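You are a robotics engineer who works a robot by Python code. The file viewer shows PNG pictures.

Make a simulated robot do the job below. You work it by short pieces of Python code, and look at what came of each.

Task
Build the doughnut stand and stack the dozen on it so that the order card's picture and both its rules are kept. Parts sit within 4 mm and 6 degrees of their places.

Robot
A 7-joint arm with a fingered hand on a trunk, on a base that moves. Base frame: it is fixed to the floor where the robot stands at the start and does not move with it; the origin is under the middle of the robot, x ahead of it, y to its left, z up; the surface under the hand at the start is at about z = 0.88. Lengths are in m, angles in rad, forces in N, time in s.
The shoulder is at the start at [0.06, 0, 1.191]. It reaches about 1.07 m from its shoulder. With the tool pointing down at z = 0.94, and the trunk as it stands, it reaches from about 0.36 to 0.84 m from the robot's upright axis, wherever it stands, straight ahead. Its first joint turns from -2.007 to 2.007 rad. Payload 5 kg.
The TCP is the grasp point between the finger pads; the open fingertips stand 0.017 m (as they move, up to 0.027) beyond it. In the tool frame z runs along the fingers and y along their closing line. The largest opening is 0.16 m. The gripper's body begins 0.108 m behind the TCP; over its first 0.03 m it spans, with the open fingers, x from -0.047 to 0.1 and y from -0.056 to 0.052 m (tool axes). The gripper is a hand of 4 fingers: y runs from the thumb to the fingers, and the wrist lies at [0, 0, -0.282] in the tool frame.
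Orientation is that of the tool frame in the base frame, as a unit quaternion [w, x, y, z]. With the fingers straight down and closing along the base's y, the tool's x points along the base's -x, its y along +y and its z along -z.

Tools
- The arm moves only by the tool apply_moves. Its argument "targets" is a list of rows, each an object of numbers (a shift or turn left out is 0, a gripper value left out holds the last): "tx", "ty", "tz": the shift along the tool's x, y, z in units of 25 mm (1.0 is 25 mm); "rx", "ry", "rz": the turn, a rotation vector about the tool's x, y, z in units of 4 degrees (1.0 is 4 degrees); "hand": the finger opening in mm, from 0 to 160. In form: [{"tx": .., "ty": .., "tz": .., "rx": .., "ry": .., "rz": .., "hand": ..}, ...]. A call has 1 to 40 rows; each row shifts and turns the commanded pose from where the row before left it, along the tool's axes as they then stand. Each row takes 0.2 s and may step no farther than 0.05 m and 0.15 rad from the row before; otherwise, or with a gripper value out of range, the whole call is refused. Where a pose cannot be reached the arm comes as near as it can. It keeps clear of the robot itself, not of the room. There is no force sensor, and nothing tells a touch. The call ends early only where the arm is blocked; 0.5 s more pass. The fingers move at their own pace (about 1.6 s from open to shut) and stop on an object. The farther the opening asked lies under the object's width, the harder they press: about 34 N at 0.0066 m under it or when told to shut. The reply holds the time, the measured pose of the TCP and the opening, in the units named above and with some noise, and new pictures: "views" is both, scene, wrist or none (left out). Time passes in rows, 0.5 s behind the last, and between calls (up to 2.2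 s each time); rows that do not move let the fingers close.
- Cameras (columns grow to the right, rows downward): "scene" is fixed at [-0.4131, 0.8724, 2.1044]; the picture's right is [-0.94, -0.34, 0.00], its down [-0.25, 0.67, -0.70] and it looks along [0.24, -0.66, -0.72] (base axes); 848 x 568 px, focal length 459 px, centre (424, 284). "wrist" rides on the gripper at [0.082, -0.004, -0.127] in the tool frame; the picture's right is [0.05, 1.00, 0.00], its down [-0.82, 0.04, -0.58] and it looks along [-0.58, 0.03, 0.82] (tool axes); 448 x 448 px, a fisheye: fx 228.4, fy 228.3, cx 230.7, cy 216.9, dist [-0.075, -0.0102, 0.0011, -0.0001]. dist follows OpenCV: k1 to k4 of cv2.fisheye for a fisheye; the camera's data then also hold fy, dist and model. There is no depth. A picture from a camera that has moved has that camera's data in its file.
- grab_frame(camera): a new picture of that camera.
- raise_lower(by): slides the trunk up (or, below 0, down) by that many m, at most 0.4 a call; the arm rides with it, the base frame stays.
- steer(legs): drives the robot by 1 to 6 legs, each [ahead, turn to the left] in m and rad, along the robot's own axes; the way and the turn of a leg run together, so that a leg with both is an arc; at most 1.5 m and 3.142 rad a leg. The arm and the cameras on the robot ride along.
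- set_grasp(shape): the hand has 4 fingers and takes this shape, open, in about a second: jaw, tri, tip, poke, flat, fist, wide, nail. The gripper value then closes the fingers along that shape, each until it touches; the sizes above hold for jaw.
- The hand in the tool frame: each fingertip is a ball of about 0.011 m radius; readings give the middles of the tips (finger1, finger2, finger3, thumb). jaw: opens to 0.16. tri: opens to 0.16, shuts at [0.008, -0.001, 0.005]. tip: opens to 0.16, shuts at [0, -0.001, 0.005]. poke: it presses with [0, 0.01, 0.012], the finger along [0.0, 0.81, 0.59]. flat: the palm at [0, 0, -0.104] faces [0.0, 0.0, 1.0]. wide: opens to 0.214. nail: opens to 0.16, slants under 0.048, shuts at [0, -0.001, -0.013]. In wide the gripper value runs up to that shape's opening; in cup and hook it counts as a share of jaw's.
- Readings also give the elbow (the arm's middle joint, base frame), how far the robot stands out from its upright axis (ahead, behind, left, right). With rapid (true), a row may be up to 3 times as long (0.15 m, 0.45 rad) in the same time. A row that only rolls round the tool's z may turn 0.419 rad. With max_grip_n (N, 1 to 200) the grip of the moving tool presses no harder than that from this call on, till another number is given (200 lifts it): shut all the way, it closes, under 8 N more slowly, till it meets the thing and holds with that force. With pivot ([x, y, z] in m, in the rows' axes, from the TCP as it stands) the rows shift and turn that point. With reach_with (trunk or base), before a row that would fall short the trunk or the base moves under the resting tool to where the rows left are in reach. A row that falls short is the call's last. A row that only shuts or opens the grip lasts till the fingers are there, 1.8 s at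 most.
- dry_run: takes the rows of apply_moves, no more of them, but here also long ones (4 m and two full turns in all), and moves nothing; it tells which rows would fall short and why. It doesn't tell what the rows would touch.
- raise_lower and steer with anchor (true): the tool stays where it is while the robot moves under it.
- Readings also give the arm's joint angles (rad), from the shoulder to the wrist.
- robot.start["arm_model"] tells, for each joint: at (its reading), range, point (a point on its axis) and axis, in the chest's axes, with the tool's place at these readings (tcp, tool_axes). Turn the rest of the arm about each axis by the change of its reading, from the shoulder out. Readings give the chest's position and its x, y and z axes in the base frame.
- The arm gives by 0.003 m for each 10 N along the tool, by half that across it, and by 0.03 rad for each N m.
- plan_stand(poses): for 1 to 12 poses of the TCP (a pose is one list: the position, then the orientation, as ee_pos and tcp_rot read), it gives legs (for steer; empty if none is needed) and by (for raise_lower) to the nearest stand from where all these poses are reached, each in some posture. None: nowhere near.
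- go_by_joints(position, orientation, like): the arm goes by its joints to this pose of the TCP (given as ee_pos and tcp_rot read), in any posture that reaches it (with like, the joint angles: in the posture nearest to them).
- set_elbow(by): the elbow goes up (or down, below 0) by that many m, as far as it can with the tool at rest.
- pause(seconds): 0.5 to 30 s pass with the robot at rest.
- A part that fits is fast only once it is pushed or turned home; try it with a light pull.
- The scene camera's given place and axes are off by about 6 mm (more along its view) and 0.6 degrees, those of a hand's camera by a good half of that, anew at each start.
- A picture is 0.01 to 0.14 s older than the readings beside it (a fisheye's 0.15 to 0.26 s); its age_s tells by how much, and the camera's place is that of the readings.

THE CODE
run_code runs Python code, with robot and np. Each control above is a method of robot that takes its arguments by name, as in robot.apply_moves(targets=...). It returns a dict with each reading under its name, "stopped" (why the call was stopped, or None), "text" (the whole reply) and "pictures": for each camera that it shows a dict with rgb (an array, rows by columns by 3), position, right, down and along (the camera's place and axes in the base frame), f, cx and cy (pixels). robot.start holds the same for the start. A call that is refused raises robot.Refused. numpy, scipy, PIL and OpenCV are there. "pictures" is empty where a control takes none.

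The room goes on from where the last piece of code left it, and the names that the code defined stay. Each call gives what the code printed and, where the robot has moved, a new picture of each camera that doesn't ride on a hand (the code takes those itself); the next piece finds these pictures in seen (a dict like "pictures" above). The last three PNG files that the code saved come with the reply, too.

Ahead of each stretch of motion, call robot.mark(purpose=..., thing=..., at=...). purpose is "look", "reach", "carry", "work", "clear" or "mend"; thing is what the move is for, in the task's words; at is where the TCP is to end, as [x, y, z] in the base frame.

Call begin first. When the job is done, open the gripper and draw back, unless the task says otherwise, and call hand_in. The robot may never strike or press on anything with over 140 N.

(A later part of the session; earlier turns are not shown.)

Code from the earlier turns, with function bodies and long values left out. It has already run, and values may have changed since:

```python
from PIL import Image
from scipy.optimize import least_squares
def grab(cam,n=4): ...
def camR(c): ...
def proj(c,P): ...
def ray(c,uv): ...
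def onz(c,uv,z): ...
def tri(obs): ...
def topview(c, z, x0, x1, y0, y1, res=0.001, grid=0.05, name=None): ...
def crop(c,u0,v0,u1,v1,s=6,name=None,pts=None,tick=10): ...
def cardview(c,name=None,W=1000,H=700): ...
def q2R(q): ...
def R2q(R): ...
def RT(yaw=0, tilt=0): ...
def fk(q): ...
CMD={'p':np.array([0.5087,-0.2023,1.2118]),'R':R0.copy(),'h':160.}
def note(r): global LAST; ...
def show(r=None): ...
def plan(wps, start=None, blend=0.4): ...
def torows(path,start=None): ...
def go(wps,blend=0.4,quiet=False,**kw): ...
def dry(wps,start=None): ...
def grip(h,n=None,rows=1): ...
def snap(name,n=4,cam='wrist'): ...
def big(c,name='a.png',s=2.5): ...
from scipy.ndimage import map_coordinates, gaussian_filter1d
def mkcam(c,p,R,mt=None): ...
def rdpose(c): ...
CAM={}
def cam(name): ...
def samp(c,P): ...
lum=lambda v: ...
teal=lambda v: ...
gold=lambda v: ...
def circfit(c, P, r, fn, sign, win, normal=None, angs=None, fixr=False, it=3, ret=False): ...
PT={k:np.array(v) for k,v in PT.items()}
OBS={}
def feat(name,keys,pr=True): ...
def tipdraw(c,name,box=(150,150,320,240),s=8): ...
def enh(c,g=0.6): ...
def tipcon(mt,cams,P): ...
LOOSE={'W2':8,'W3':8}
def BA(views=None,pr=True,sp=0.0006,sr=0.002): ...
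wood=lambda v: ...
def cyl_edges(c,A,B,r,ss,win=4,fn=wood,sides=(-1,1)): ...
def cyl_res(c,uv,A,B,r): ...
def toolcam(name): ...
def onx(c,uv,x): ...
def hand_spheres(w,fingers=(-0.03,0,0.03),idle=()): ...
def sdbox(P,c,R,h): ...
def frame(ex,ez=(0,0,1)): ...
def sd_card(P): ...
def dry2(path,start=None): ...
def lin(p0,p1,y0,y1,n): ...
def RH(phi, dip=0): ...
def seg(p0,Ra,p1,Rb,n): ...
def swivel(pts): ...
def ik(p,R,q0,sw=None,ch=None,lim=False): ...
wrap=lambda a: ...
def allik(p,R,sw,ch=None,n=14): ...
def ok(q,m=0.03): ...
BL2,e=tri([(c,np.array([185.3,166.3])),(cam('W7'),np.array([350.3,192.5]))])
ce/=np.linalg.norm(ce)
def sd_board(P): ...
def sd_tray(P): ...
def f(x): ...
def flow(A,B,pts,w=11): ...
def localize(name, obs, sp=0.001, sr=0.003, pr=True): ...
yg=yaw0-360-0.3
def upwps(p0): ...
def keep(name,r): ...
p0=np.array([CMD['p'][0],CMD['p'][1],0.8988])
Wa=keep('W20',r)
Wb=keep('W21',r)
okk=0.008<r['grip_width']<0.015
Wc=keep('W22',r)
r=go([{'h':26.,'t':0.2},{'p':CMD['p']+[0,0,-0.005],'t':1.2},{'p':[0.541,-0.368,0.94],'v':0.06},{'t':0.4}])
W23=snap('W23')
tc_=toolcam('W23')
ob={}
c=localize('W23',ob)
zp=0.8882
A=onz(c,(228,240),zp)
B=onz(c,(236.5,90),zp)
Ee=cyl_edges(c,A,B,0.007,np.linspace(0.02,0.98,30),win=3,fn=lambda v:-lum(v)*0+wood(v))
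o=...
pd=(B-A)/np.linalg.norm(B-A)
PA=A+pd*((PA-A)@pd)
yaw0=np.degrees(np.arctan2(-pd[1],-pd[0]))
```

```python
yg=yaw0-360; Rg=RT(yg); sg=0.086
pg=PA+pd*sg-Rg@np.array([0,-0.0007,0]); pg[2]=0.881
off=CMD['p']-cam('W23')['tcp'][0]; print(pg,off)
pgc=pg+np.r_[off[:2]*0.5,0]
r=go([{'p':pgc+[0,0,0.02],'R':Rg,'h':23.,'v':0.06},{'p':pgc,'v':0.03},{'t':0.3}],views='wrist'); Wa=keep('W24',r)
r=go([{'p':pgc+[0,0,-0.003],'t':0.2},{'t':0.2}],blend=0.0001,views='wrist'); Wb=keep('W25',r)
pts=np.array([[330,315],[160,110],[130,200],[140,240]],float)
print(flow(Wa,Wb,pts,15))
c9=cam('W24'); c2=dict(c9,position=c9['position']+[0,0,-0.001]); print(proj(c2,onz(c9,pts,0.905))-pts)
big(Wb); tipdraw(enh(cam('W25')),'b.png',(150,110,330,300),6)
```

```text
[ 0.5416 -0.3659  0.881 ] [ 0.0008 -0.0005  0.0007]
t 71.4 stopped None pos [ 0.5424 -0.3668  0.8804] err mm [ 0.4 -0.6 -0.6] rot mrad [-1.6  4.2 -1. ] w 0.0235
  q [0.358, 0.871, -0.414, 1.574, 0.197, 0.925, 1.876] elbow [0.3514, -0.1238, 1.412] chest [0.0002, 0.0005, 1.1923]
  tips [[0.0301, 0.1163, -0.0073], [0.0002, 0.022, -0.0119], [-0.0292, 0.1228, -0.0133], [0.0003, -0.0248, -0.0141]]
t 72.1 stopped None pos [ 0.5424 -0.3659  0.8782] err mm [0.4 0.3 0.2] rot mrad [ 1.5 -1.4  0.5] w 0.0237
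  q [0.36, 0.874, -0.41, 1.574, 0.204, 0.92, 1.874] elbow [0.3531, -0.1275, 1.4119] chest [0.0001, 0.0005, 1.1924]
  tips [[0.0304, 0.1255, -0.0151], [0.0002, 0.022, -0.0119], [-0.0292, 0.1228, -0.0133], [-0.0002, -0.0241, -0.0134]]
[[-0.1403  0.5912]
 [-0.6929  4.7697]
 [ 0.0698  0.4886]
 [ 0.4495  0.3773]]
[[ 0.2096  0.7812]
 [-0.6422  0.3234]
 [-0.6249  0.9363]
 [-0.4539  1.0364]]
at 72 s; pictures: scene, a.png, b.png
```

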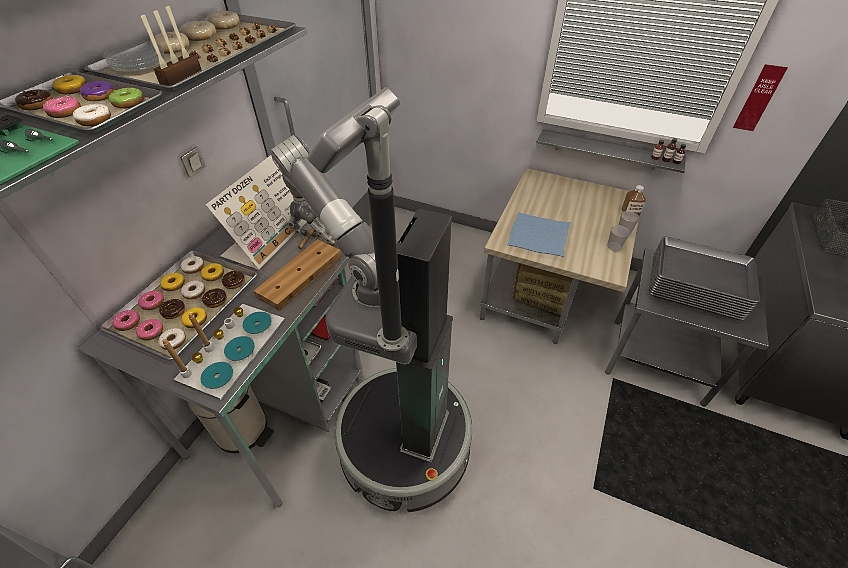

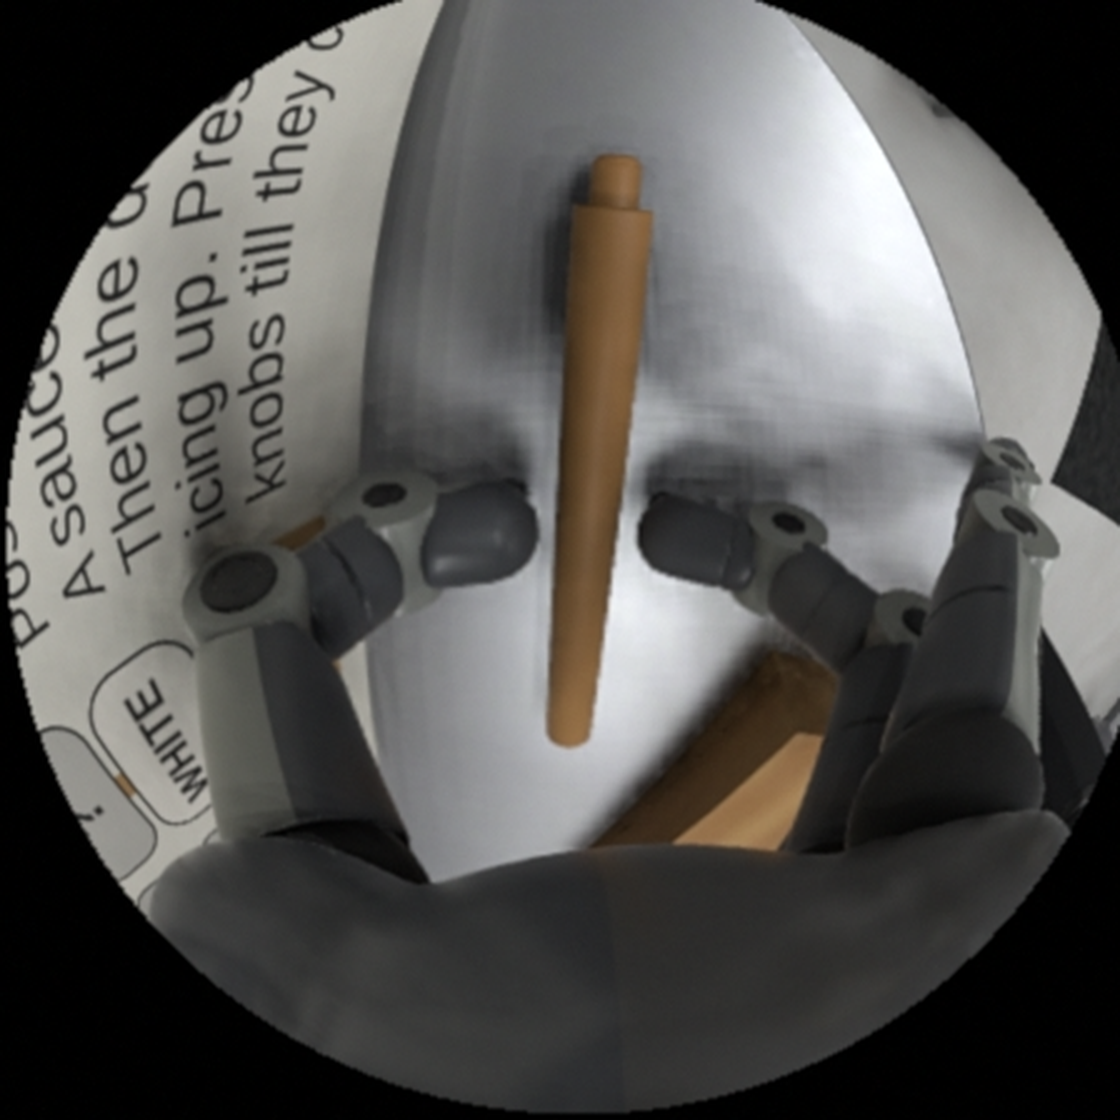

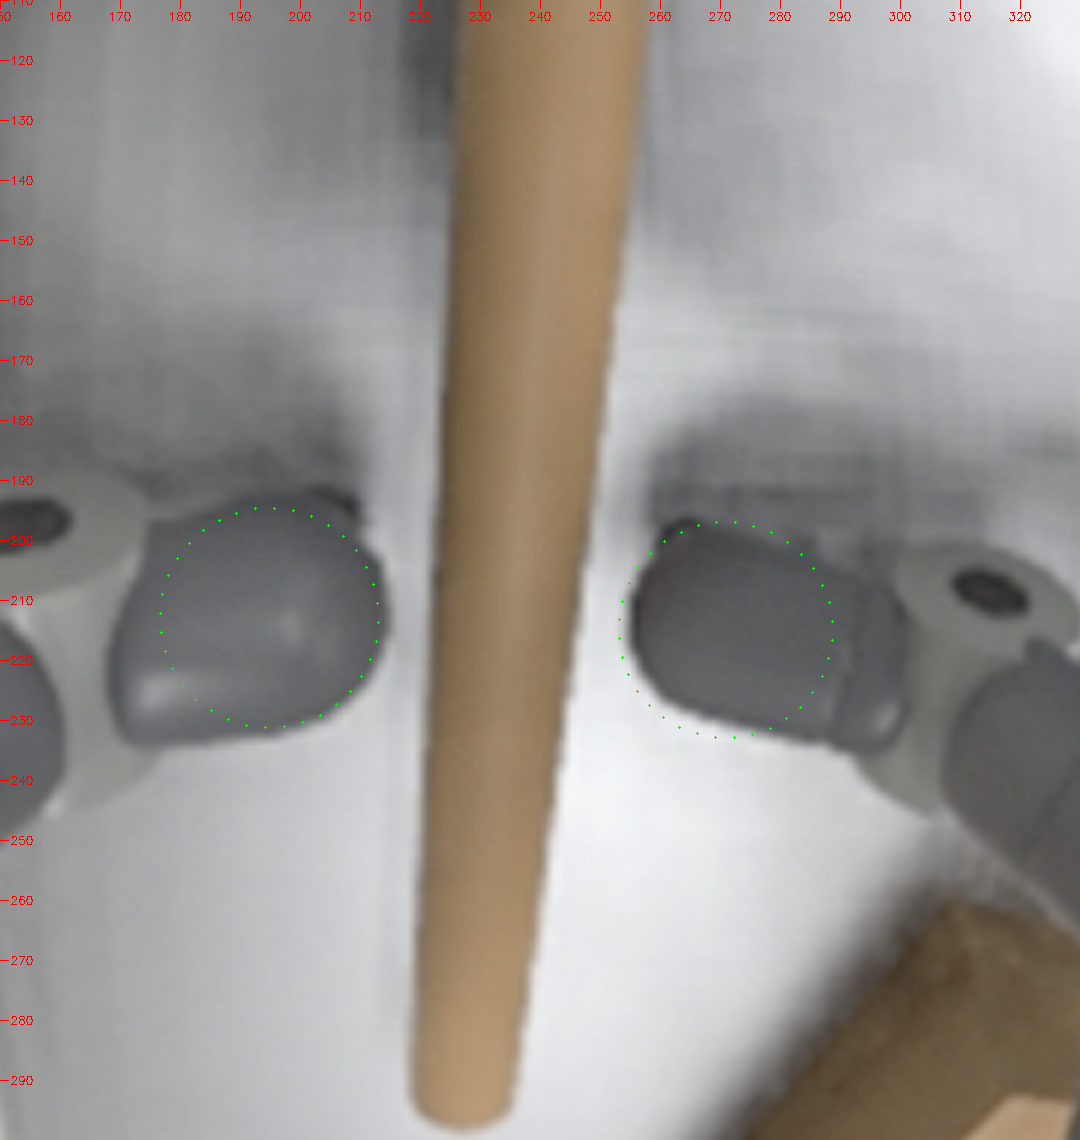

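```python
Wa=snap('W25b',1)
r=go([{'p':CMD['p']+[0,0,-0.0025],'t':0.2},{'t':0.4}],blend=0.0001,views='wrist'); Wb=keep('W26',r)
pts=np.array([[322,294],[227,296],[245,83],[130,200],[153,198],[315,209],[207,193],[263,198]],float)
print(flow(Wa,Wb,pts,13))
c9=cam('W25b'); c2=dict(c9,position=c9['position']+[0,0,-0.001]); print(proj(c2,onz(c9,pts[:4],0.9))-pts[:4])
```

```text
t 73.1 stopped None pos [ 0.5427 -0.3659  0.8778] err mm [0.7 0.3 2.3] rot mrad [ 0.1 -2.8  0.5] w 0.0245
  q [0.36, 0.876, -0.41, 1.573, 0.206, 0.916, 1.874] elbow [0.3543, -0.1304, 1.4114] chest [-0.0001, 0.0007, 1.1923]
  tips [[0.0304, 0.1236, -0.0155], [0.0002, 0.022, -0.0119], [-0.0292, 0.1228, -0.0133], [-0.0002, -0.0241, -0.0134]]
[[-0.0366  0.8607]
 [ 0.4839  0.7853]
 [ 1.2893 -0.1127]
 [-0.0487  0.1043]
 [ 0.3369  0.1012]
 [ 0.2731  0.161 ]
 [ 0.6924  0.3766]
 [-0.0337  0.62  ]]
[[ 0.256   0.9009]
 [-0.0224  1.0072]
 [ 0.1218  0.0286]
 [-0.6138  0.9116]]
at 73 s; pictures: scene
```

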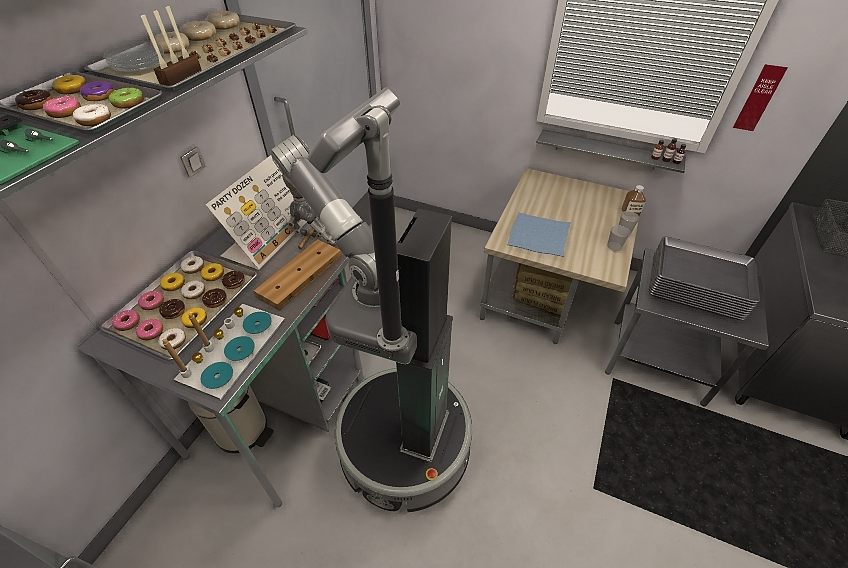

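```python
r=go([{'p':[CMD['p'][0],CMD['p'][1],0.877],'t':0.2}],blend=0.0001,quiet=True)
r=robot.apply_moves(targets=[{'hand':0},{'tx':0},{'tx':0}],max_grip_n=5,views='wrist'); CMD['h']=0.; note(r); show(r); Wa=keep('W27',r)
r=go([{'p':CMD['p']+[0,0,0.012],'v':0.03},{'t':0.2}],blend=0.2,views='wrist'); Wb=keep('W28',r)
r=robot.apply_moves(targets=[{'tx':0}]*4,views='wrist'); note(r); show(r); Wc=keep('W29',r)
pts=[(259,84),(230,84),(226,296),(160,198),(305,208)]
print(flow(Wa,Wb,pts)); print(flow(Wb,Wc,pts))
o=np.hstack([crop(enh(w),165,55,315,305,3) for w in (Wa,Wb,Wc)]); Image.fromarray(o).save('a.png')
```

```text
t 74.8 stopped None pos [ 0.5425 -0.3662  0.878 ] err mm [ 0.5 -0.   1. ] rot mrad [-1.6  4.2  0.5] w 0.0132
  q [0.358, 0.878, -0.412, 1.571, 0.199, 0.923, 1.876] elbow [0.3537, -0.1294, 1.4128] chest [0.0, 0.0006, 1.1923]
  tips [[0.03, 0.119, -0.0107], [-0.0001, 0.015, -0.0129], [-0.0288, 0.1198, -0.0107], [0.0002, -0.0196, -0.0149]]
t 75.8 stopped None pos [ 0.541  -0.3676  0.8883] err mm [-1.  -1.4 -0.7] rot mrad [-0.1  2.8  0.5] w 0.011
  q [0.353, 0.859, -0.421, 1.574, 0.19, 0.941, 1.874] elbow [0.3524, -0.1254, 1.4199] chest [0.0003, 0.0004, 1.1923]
  tips [[0.0302, 0.1039, 0.0001], [-0.0001, 0.0152, -0.0123], [-0.0308, 0.108, -0.0021], [-0.0001, -0.0184, -0.0148]]
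t 76.7 stopped None pos [ 0.5408 -0.3676  0.8885] err mm [-1.2 -1.4 -0.5] rot mrad [-0.3  8.5  0.5] w 0.011
  q [0.351, 0.859, -0.422, 1.573, 0.187, 0.942, 1.876] elbow [0.3514, -0.1236, 1.4168] chest [0.0002, 0.0005, 1.1923]
  tips [[0.0299, 0.1021, -0.0002], [-0.0001, 0.0152, -0.0123], [-0.03, 0.107, -0.0006], [-0.0001, -0.0184, -0.0148]]
[[  -0.046    -0.1511]
 [ -80.6338 -106.5812]
 [   0.272    -0.9271]
 [   1.1909    0.1937]
 [  -1.0246   -0.136 ]]
[[-0.4975  0.1701]
 [-0.4845  0.5617]
 [-0.288  -0.2248]
 [ 0.3469 -0.0348]
 [-0.2802 -0.1676]]
at 77 s; pictures: scene, a.png
```

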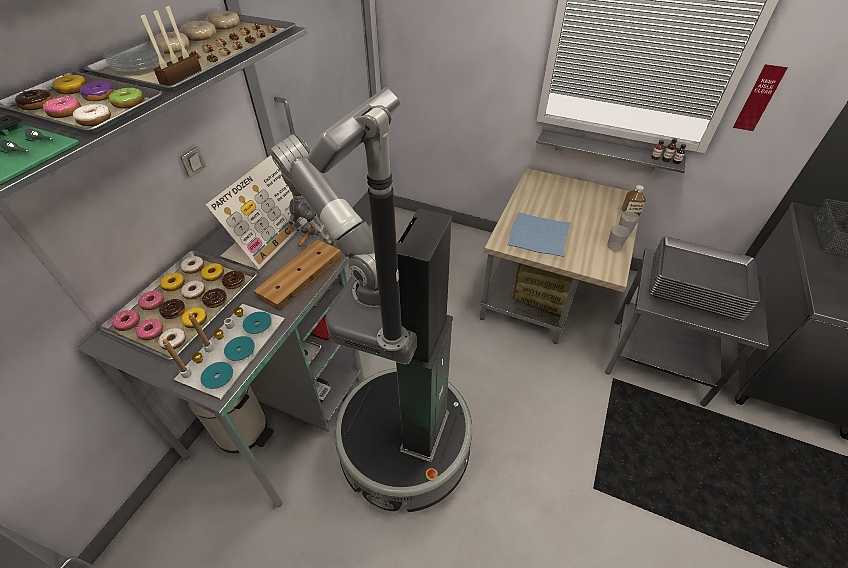

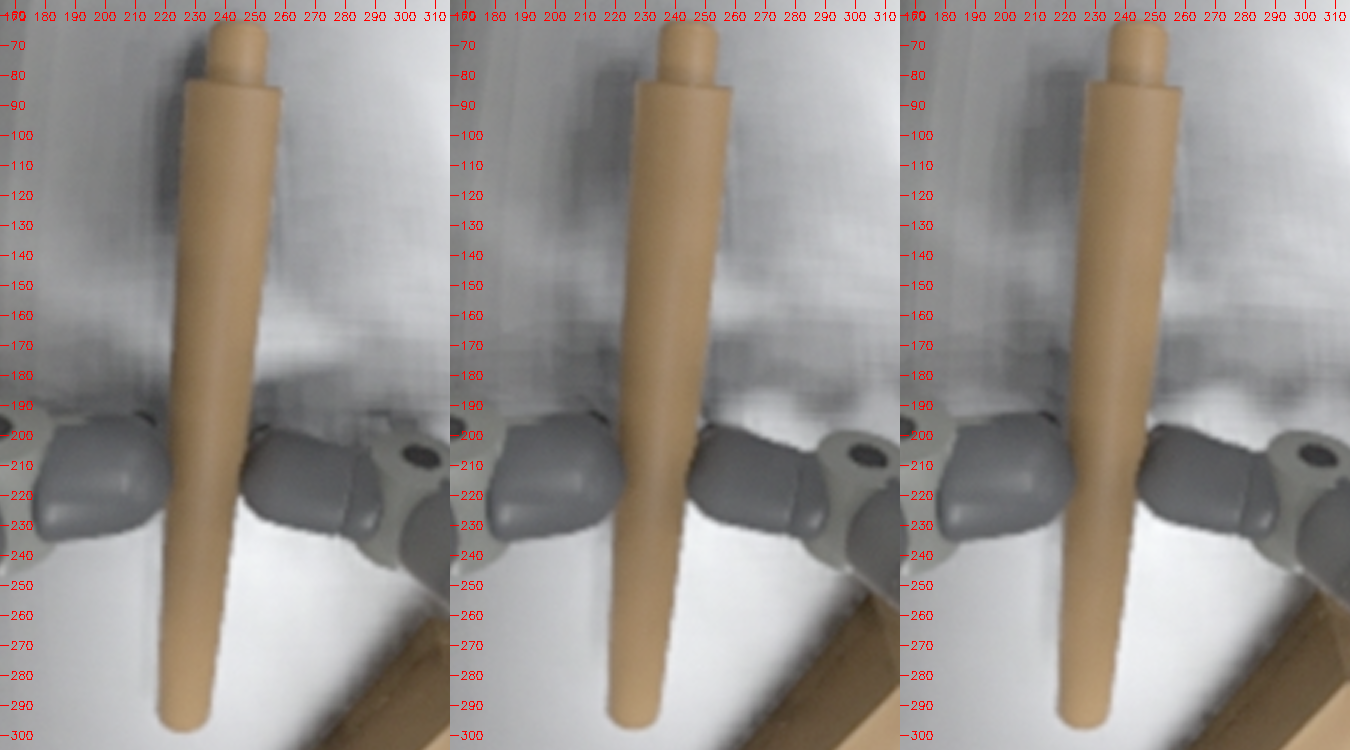

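```python
prev=Wc
for i in range(3):
    r=robot.apply_moves(targets=[{'tx':0}]*3,views='wrist'); note(r); w=keep('W30_%d'%i,r)
    print(r['time_s'],r['grip_width'],r['fingertips']); print(np.round(flow(prev,w,[(258,84),(226,296),(160,198),(305,208)]),2).tolist()); prev=w
    if r['grip_width']<0.005: break
o=np.hstack([crop(enh(x),165,55,315,305,3) for x in (Wc,w)]); Image.fromarray(o).save('a.png')
```

```text
77.4 0.011 [[0.0299, 0.1021, -0.0002], [-0.0001, 0.0152, -0.0123], [-0.03, 0.107, -0.0006], [-0.0001, -0.0184, -0.0148]]
[[1.690000057220459, -0.05000000074505806], [0.7900000214576721, 0.5299999713897705], [-0.5, 0.10000000149011612], [0.25999999046325684, 0.15000000596046448]]
78.1 0.011 [[0.0299, 0.1021, -0.0002], [-0.0001, 0.0152, -0.0123], [-0.03, 0.107, -0.0006], [-0.0001, -0.0184, -0.0148]]
[[-0.8799999952316284, 0.05999999865889549], [-0.5099999904632568, -0.4000000059604645], [0.41999998688697815, -0.05999999865889549], [-0.28999999165534973, -0.10999999940395355]]
78.8 0.011 [[0.0299, 0.1021, -0.0002], [-0.0001, 0.0152, -0.0123], [-0.03, 0.107, -0.0006], [-0.0001, -0.0184, -0.0148]]
[[0.46000000834465027, 0.029999999329447746], [0.20999999344348907, 0.17000000178813934], [-0.12999999523162842, 0.009999999776482582], [0.09000000357627869, 0.029999999329447746]]
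at 79 s; pictures: scene, a.png
```

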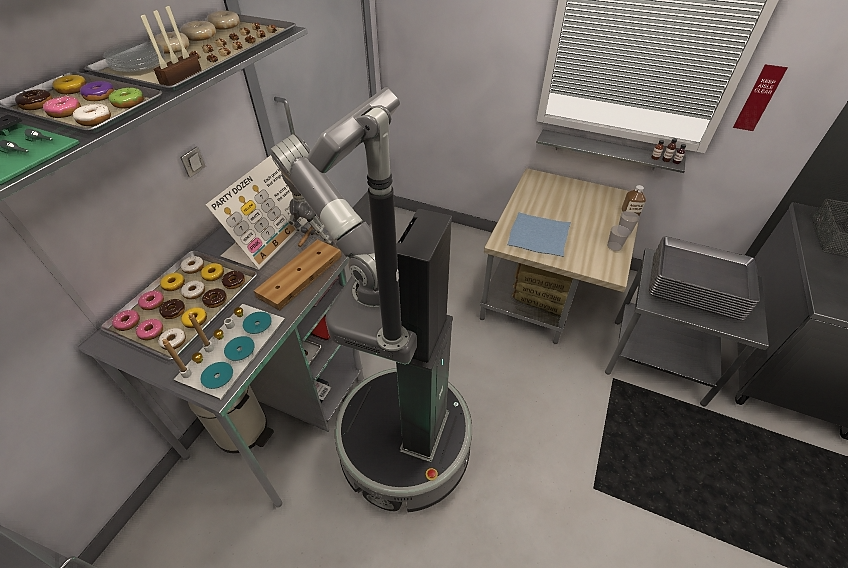

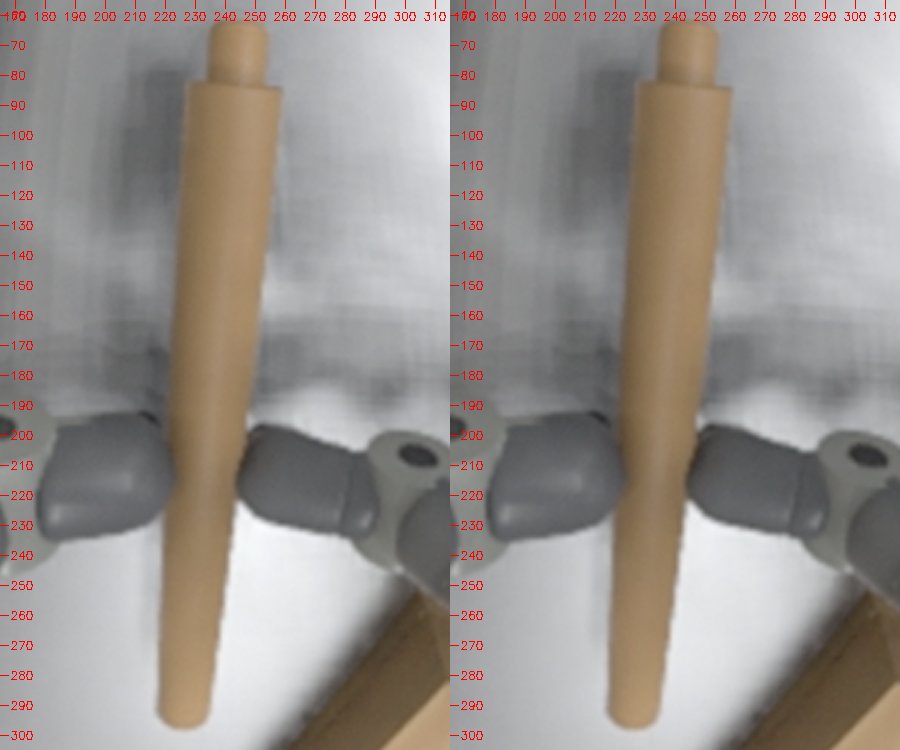

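```python
hC=PT['hC']; RU=RT(-118,-90); foot=np.array([-0.086,-0.002,-0.010])
pu=hC+[0,0,0.016]-RU@foot
robot.mark(purpose='carry',thing='post 1',at=[float(v) for v in hC+[0,0,-0.02]-RU@foot])
p0=CMD['p'].copy()
wps=[{'p':[p0[0]-0.004,p0[1],0.93],'v':0.05},{'p':[0.525,-0.345,0.965],'R':RT(yg+12,0),'v':0.08,'w':0.7},
     {'p':[0.50,-0.29,0.98],'R':RT(-205,0),'w':0.7},
     {'p':[0.48,-0.265,0.99],'R':RT(-158,-8),'w':0.7},
     {'p':[0.455,-0.25,1.01],'R':RT(-126,-35),'w':0.7},
     {'p':pu+[0,0,0.008],'R':RT(-118,-80),'w':0.7},
     {'p':pu,'R':RU,'w':0.45},{'t':0.4}]
path=plan(wps); print(len(path)); q=np.array(LAST['joint angles']); mn=[]
for p,R,h in path:
    q,e=ik(p,R,q); hs=hand_spheres(0.012,(0,),(-0.03,0.03)); hs[:,2]=np.minimum(hs[:,2],-0.008)
    ext=np.array([[-0.086,0,-0.01,0.007],[0.09,0,-0.01,0.007],[0,0,-0.2,0.06],[0,0,-0.282,0.065]]); hs=np.r_[hs,ext]; P=p+hs[:,:3]@R.T
    mn.append([round(float((f_(P)-hs[:,3]).min()*1000)) for f_ in (sd_board,sd_card)]+[round(q[5],2)])
print(np.array(mn).T); t_=dry(wps); print(t_)
if 'every row' in t_ and len(path)<=40:
    r=go(wps,views='wrist'); w=keep('W31',r); big(w); crop(w,190,220,280,340,9,'b.png')
```

```text
36
[[ 20.    22.    25.    29.    35.    44.    49.    54.    57.    59.    60.    61.    62.    64.    65.    66.    67.    68.    68.    67.    64.
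   60.    56.    53.    49.    43.    36.    30.    25.    22.    19.    14.    11.     9.     9.     9.  ]
 [ 11.    15.    21.    27.    34.    44.    56.    67.    74.    70.    68.    66.    66.    67.    70.    73.    79.    86.    94.    95.    93.
   93.    95.    98.   102.   107.   107.   106.   106.   106.   106.   104.   101.   100.   100.   100.  ]
 [  0.94   0.96   0.97   0.99   1.     1.01   1.01   1.01   1.     0.98   0.97   0.95   0.94   0.92   0.89   0.86   0.83   0.8    0.79   0.78   0.78
    0.82   0.88   0.96   1.05   1.16   1.27   1.38   1.49   1.6    1.7    1.77   1.81   1.83   1.83   1.83]]
every row is in reach
fingertips at the last pose, as now bent (base frame): [[0.526, -0.289, 1.045], [0.443, -0.259, 1.015], [0.53, -0.292, 0.985], [0.412, -0.245, 1.015]]
t 86.1 stopped None pos [ 0.4347 -0.239   1.015 ] err mm [-0.9  2.5 -0.8] rot mrad [-0.2 -5.1  2.9] w 0.011
  q [1.562, 1.148, 0.581, 1.7, 0.07, 1.824, -1.522] elbow [0.0849, -0.3671, 1.3181] chest [0.0002, 0.0002, 1.1919]
  tips [[0.0302, 0.1002, 0.0017], [-0.0001, 0.0152, -0.0123], [-0.03, 0.107, -0.0006], [-0.0001, -0.0184, -0.0148]]
at 86 s; pictures: scene, a.png, b.png
```

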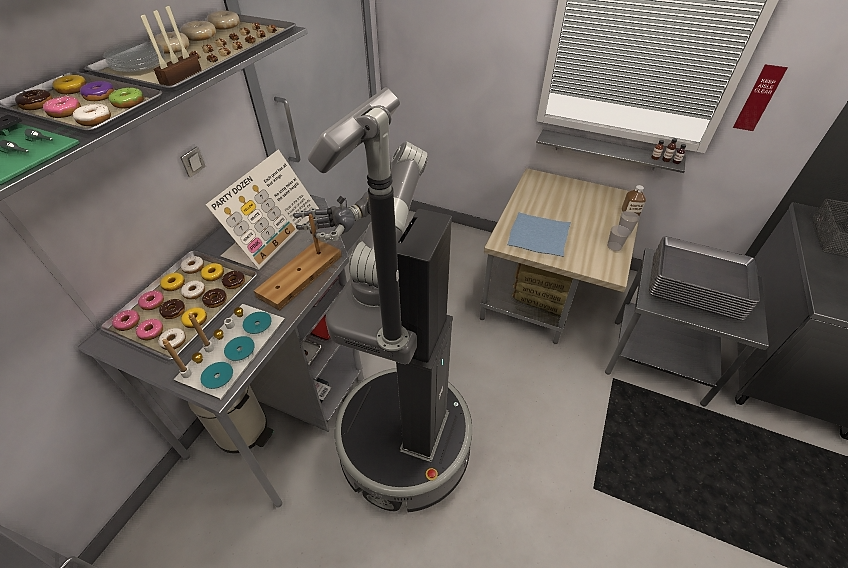

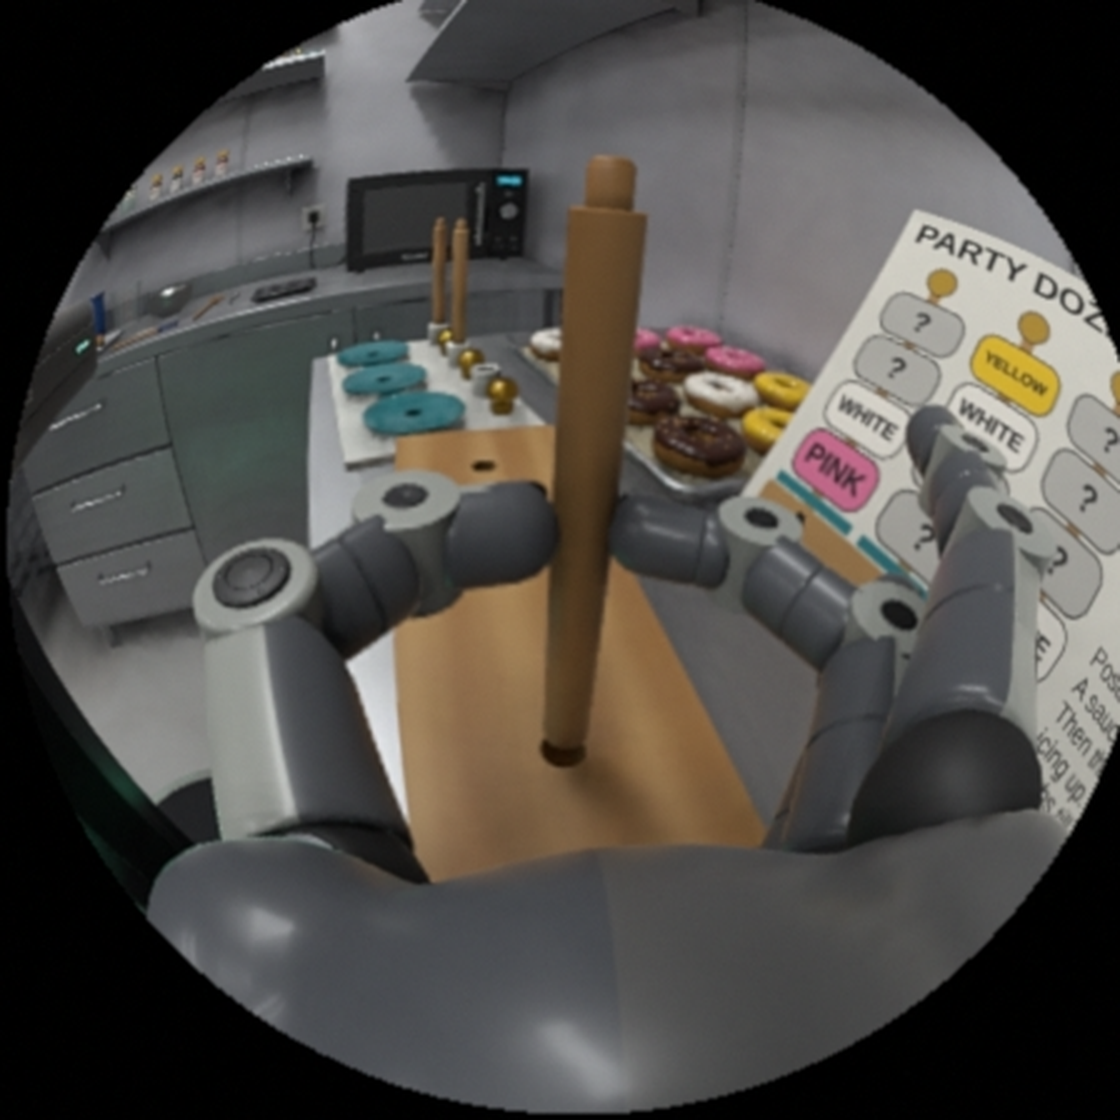

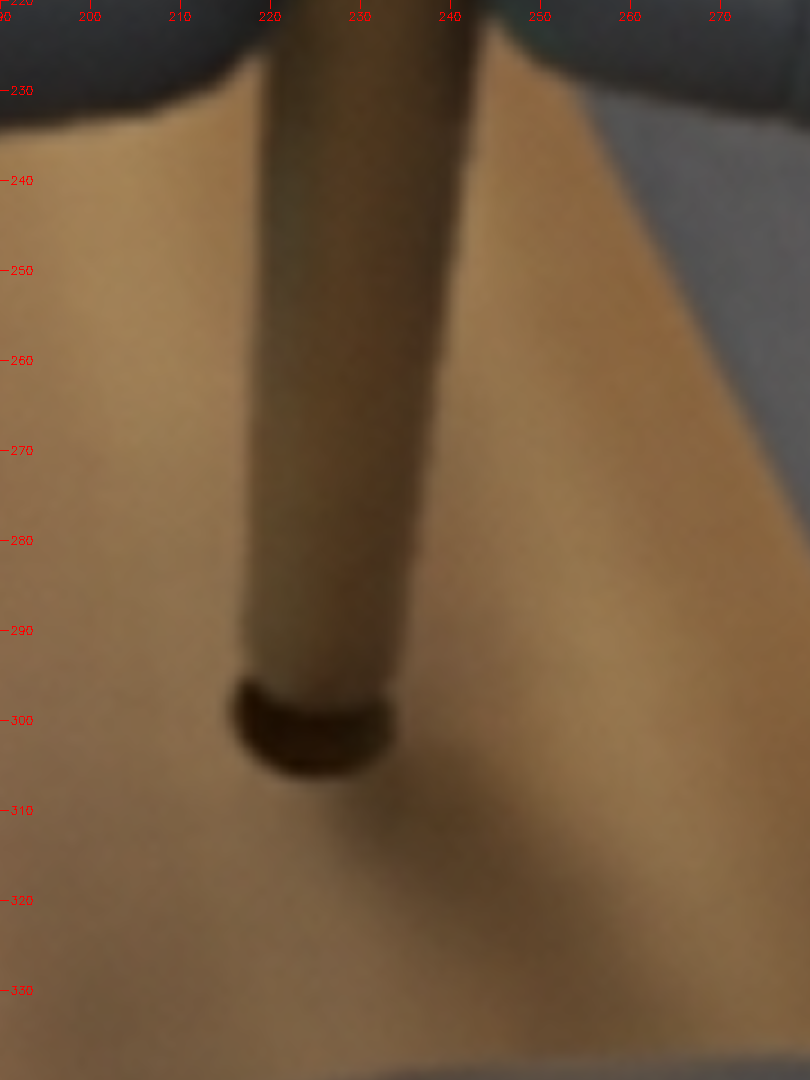

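```python
W32=snap('W32',4); S4=snap('S4',10,'scene')
c=cam('W32')
P,r_,e,pts=circfit(c,PT['hC'],0.008,lum,1,0.003,angs=np.arange(62+180-95,62+180+96,5),fixr=True,ret=True); print('hC',P-PT['hC'],e); OBS[('W32','hC')]=proj(c,P)
P,r_,e=circfit(c,PT['hA'],0.008,lum,1,0.006); print('hA',P-PT['hA'],r_,e); OBS[('W32','hA')]=proj(c,P)
P,r_,e=circfit(c,PT['k1'],0.0137,gold,-1,0.005,normal=1); print('k1',P-PT['k1'],r_,e); OBS[('W32','k1')]=proj(c,P)
P,r_,e=circfit(c,PT['s1'],0.0477,teal,-1,0.01); print('s1',P-PT['s1'],r_,e)
crop(c,125,75,275,200,9,'a.png',pts=[proj(c,PT[k]) for k in ('hA','k1','k2','k3','s1','s2','s3','t2','t3','cm','cb')])
crop(S4,295,200,345,265,16,'b.png',pts=[OBS[('S0','hC')]])
crop(c,205,275,250,315,20,'c.png',pts=proj(c,pts))
```

```text
hC [ 0.0021 -0.0018  0.    ] 0.001273060856319788
hA [0.0008 0.0109 0.    ] 0.007494170134901578 0.0001502215193491521
k1 [-0.0025  0.0004 -0.0014] 0.01139652277282345 0.0010926582747197025
s1 [-0.001   0.0118  0.    ] 0.04804052640357332 0.00043741512540827754
at 86 s; pictures: a.png, b.png, c.png
```

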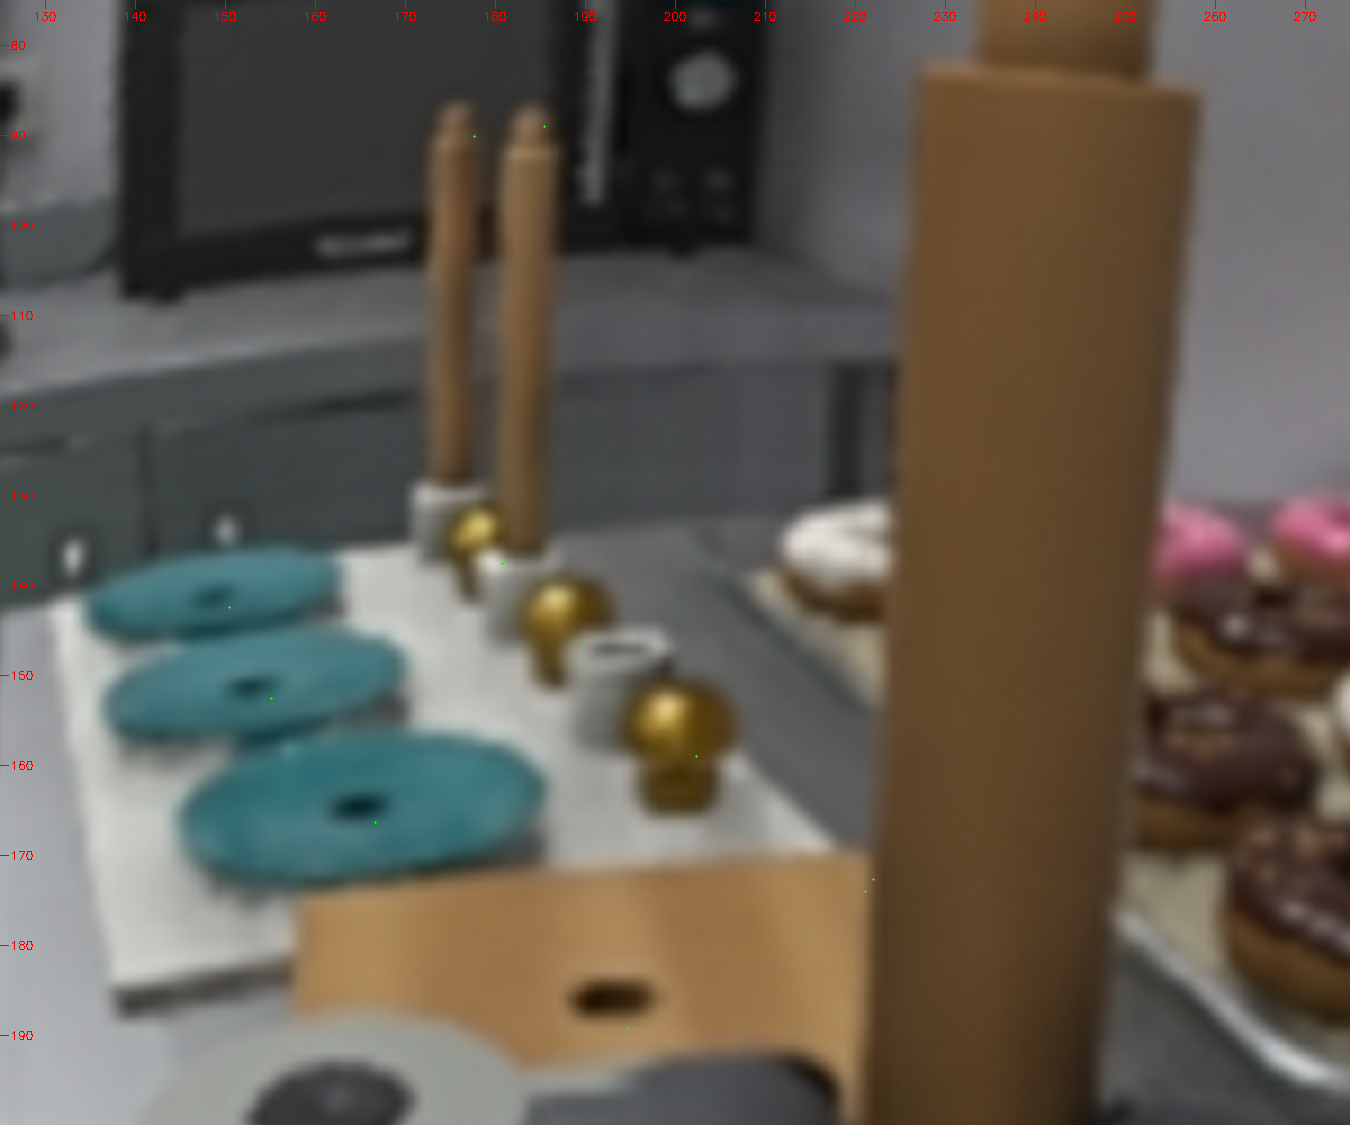

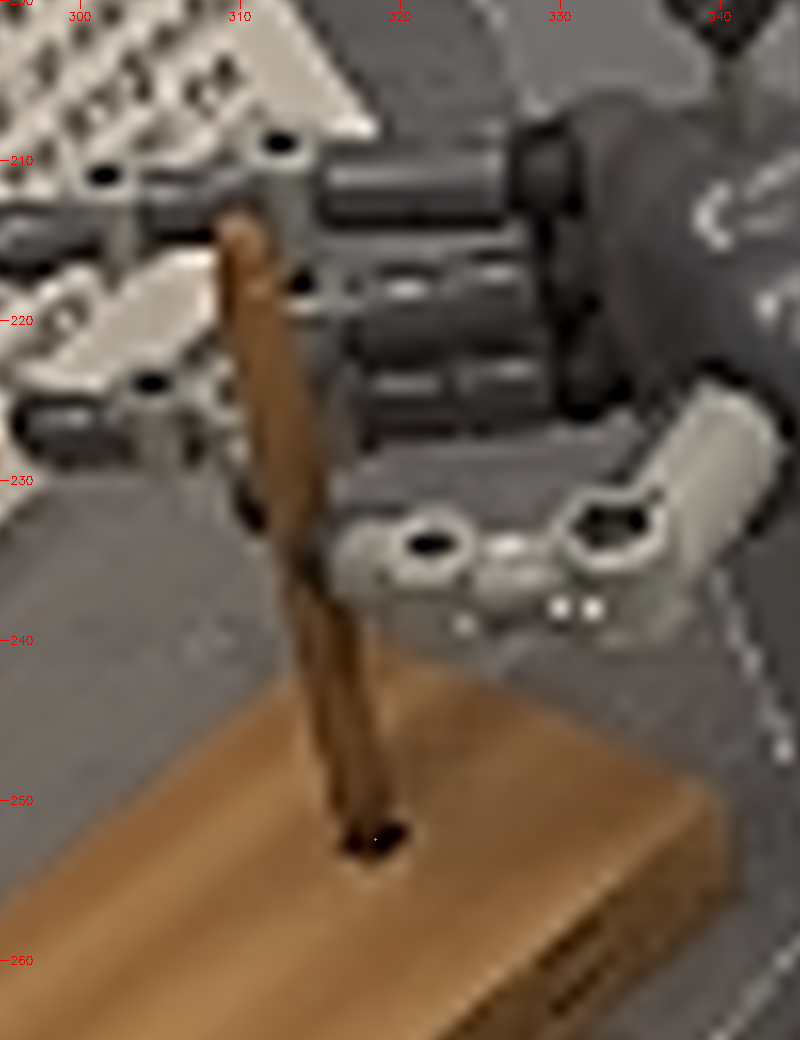

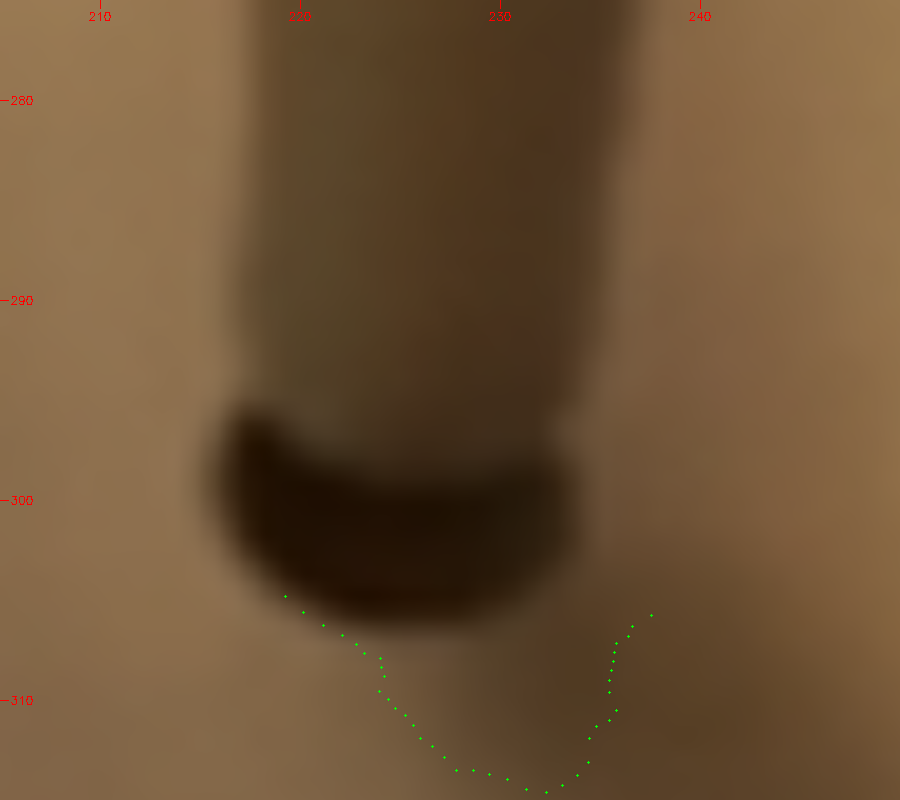

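```python
c=cam('W32')
P,r_,e,pts=circfit(c,onz(c,(225,299.6),0.9138),0.008,lum,1,0.002,angs=np.arange(62+180-90,62+180+91,5),fixr=True,ret=True); print('hC',P-PT['hC'],e,proj(c,P)); OBS[('W32','hC')]=proj(c,P)
OBS[('W32','k1')]=np.array([200.4,155.7]); OBS[('W32','t2')]=np.array([183.9,86.9]); OBS[('W32','t3')]=np.array([175.7,86.6])
for k in ('s1','s2','s3'):
    P,r_,e=circfit(c,onz(c,proj(c,PT[k])+[-1.8,-1.5],PT[k][2]),0.0477,teal,-1,0.008,fixr=True); OBS[('W32',k)]=proj(c,P)
LOOSE['W32']=2
BA()
c=cam('W32'); CAM['S4']=dict(cam('S0'),rgb=S4['rgb']); cs_=cam('S4')
p,R=c['tcp']
A=p+R@np.array([-0.086,-0.003,-0.01]);B=p+R@np.array([0.077,-0.001,-0.01])
def edges2(c,A,B,r,ss,win=3):
    out=[]; ax=(B-A)/np.linalg.norm(B-A)
    for s in ss:
        P=A+(B-A)*s; n=np.cross(ax,P-c['position']); n/=np.linalg.norm(n)
        for sg_ in (-1,1):
            uv=proj(c,P+sg_*r*n); t=proj(c,P+sg_*r*n+ax*0.001)-uv; t/=np.linalg.norm(t); d=np.array([-t[1],t[0]])
            k=np.linspace(-win,win,65); q=uv+k[:,None]*d
            v=np.stack([map_coordinates(c['rgb'][...,j].astype(float),[q[:,1],q[:,0]],order=1) for j in range(3)],-1)
            g=np.linalg.norm(gaussian_filter1d(v,3,axis=0,order=1,mode='nearest'),axis=1); gm=g.max()
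            if gm<0.4: continue
            w=np.clip(g-0.55*gm,0,None); out.append(uv+d*(w@k)/w.sum())
    return np.array(out)
Ee=edges2(c,A,B,0.0072,np.r_[np.linspace(0.05,0.42,16),np.linspace(0.66,0.98,16)])
for rr in (0.007,0.00725,0.0075):
    o=least_squares(lambda x:cyl_res(c,Ee,np.r_[x[:2],A[2]],np.r_[x[2:4],B[2]],rr),np.r_[A[:2],B[:2]],loss='cauchy',f_scale=0.3,x_scale=0.001)
    a=np.r_[o.x[:2],A[2]];b=np.r_[o.x[2:4],B[2]]; print(rr,'foot',a,'top',b,'tool',R.T@(a-p),R.T@(b-p),np.median(abs(o.fun)))
print('hole',PT['hC'])
Es=edges2(cs_,A,B,0.0072,np.r_[np.linspace(0.03,0.4,14),np.linspace(0.62,0.95,8)],win=1.5)
crop(cs_,295,200,345,265,16,'b.png',pts=np.r_[Es,proj(cs_,np.linspace(np.r_[PT['hC']],PT['hC']+[0,0,0.19],20))])
crop(c,200,50,280,320,4,'a.png',pts=Ee)
```

```text
hC [0.0014 0.0059 0.    ] 0.0001248374536105476 [224.8845 299.6339]
cost 33.5 244 mount d mm [-3.5937 -2.7728 -0.1552] mrad [  5.6923  -4.778  -11.7616] sd [0.7 0.5 0.9 1.5 2.1 1.8]
S0 [ 1.8 -2.1 -3.7 -2.7 -4.3 -6.3] {}
W1 [ 0.2 -0.1  0.2  0.7 -0.8 -0.8] {'t2': (0.7, -0.2)}
W2 [-0.2 -1.3 -1.3 -2.5 -1.5 -1.2] {'t3': (0.2, -0.4), 'cb': (-0.2, -0.5)}
W3 [-1.7 -5.1  0.3 -4.5  1.1 -0.1] {'t1': (-0.0, -0.4), 't2': (-0.1, 0.6)}
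W32 [ 1.3 -1.6 -0.7 -0.7  0.  -4.8] {}
W4 [-0.2 -0.   0.9 -1.5  1.1  0.9] {}
W7 [-0.1  0.1 -0.2  0.2  0.2 -0.4] {}
W8 [-0.2  0.5 -0.7  0.8 -1.   1.5] {'cb': (-0.6, 0.0)}
cb [0.5502 0.0113 0.9154] [0.6 0.7 1.1]
cm [0.5721 0.0588 0.8891] [0.7 0.7 1.2]
hA [ 0.4789 -0.0348  0.916 ] [0.5 0.5 0.9]
hB [ 0.4544 -0.1419  0.9161] [0.5 0.5 0.9]
hC [ 0.4298 -0.2493  0.9162] [0.6 0.6 0.9]
k1 [0.5464 0.1071 0.9111] [0.6 0.6 1. ]
k2 [0.5504 0.2117 0.9094] [0.7 0.7 1.4]
k3 [0.5536 0.3126 0.9096] [0.9 0.9 1.4]
s1 [0.4659 0.1203 0.9   ] [0.6 0.6 1. ]
s2 [0.4584 0.2322 0.8998] [0.7 0.7 1.1]
s3 [0.4615 0.3416 0.8998] [0.8 1.  1.1]
t1 [0.5481 0.1596 1.0668] [1.  0.7 1.4]
t2 [0.5499 0.2617 1.0688] [1.3 1.5 1.7]
t3 [0.5544 0.3674 1.067 ] [1.9 4.6 2.4]
0.007 foot [ 0.4255 -0.2566  0.9282] top [ 0.4233 -0.2598  1.0913] tool [-0.086  -0.0021 -0.0192] [ 0.077  -0.0018 -0.0228] 0.12735824635259374
0.00725 foot [ 0.4274 -0.2534  0.9282] top [ 0.4252 -0.2566  1.0913] tool [-0.086  -0.0019 -0.0155] [ 0.077  -0.0016 -0.0191] 0.1273582913303472
0.0075 foot [ 0.4293 -0.2502  0.9282] top [ 0.4271 -0.2534  1.0913] tool [-0.086  -0.0017 -0.0118] [ 0.077  -0.0014 -0.0154] 0.1273582486429756
hole [ 0.4298 -0.2493  0.9162]
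at 86 s; pictures: b.png, a.png
```

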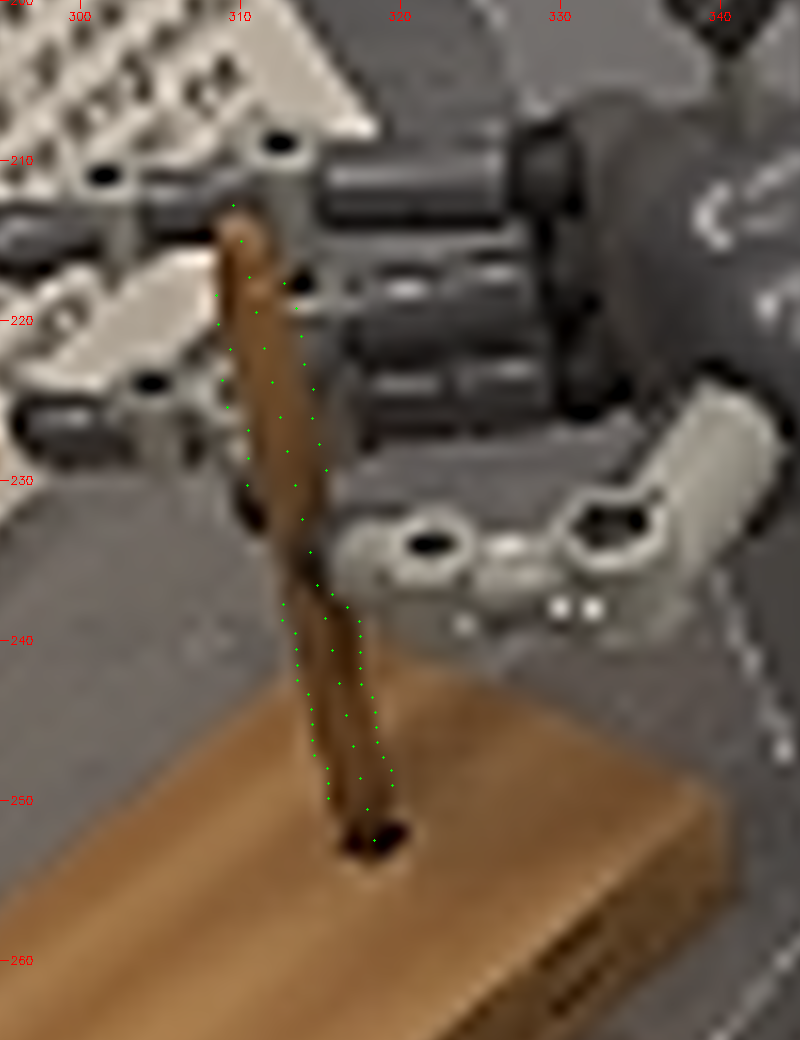

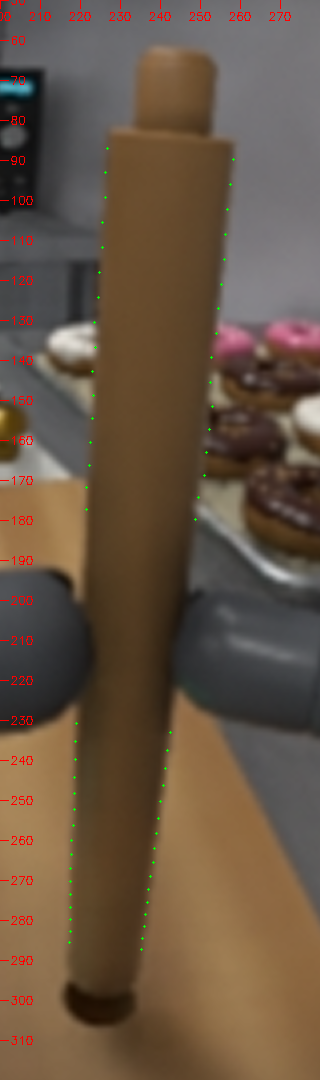

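```python
r=go([{'p':CMD['p']+[0,0,-0.022],'v':0.025},{'t':0.2}],blend=0.2,views='wrist'); w=keep('W33',r)
print(flow(W32,w,[(258,84),(228,82),(253,63)])); crop(w,190,50,290,340,4,'a.png')
```

```text
t 87.9 stopped None pos [ 0.4356 -0.2411  0.9914] err mm [-0.   0.4 -2.4] rot mrad [-0.5 -1.9 -2.2] w 0.011
  q [1.552, 1.194, 0.565, 1.672, 0.058, 1.812, -1.532] elbow [0.0889, -0.3693, 1.3018] chest [0.0003, 0.0003, 1.1919]
  tips [[0.0302, 0.1002, 0.0017], [-0.0001, 0.0152, -0.0123], [-0.03, 0.107, -0.0006], [-0.0001, -0.0184, -0.0148]]
[[ 0.8208 -0.1796]
 [ 0.5018 -0.608 ]
 [ 0.6079 -0.5085]]
at 88 s; pictures: scene, a.png
```

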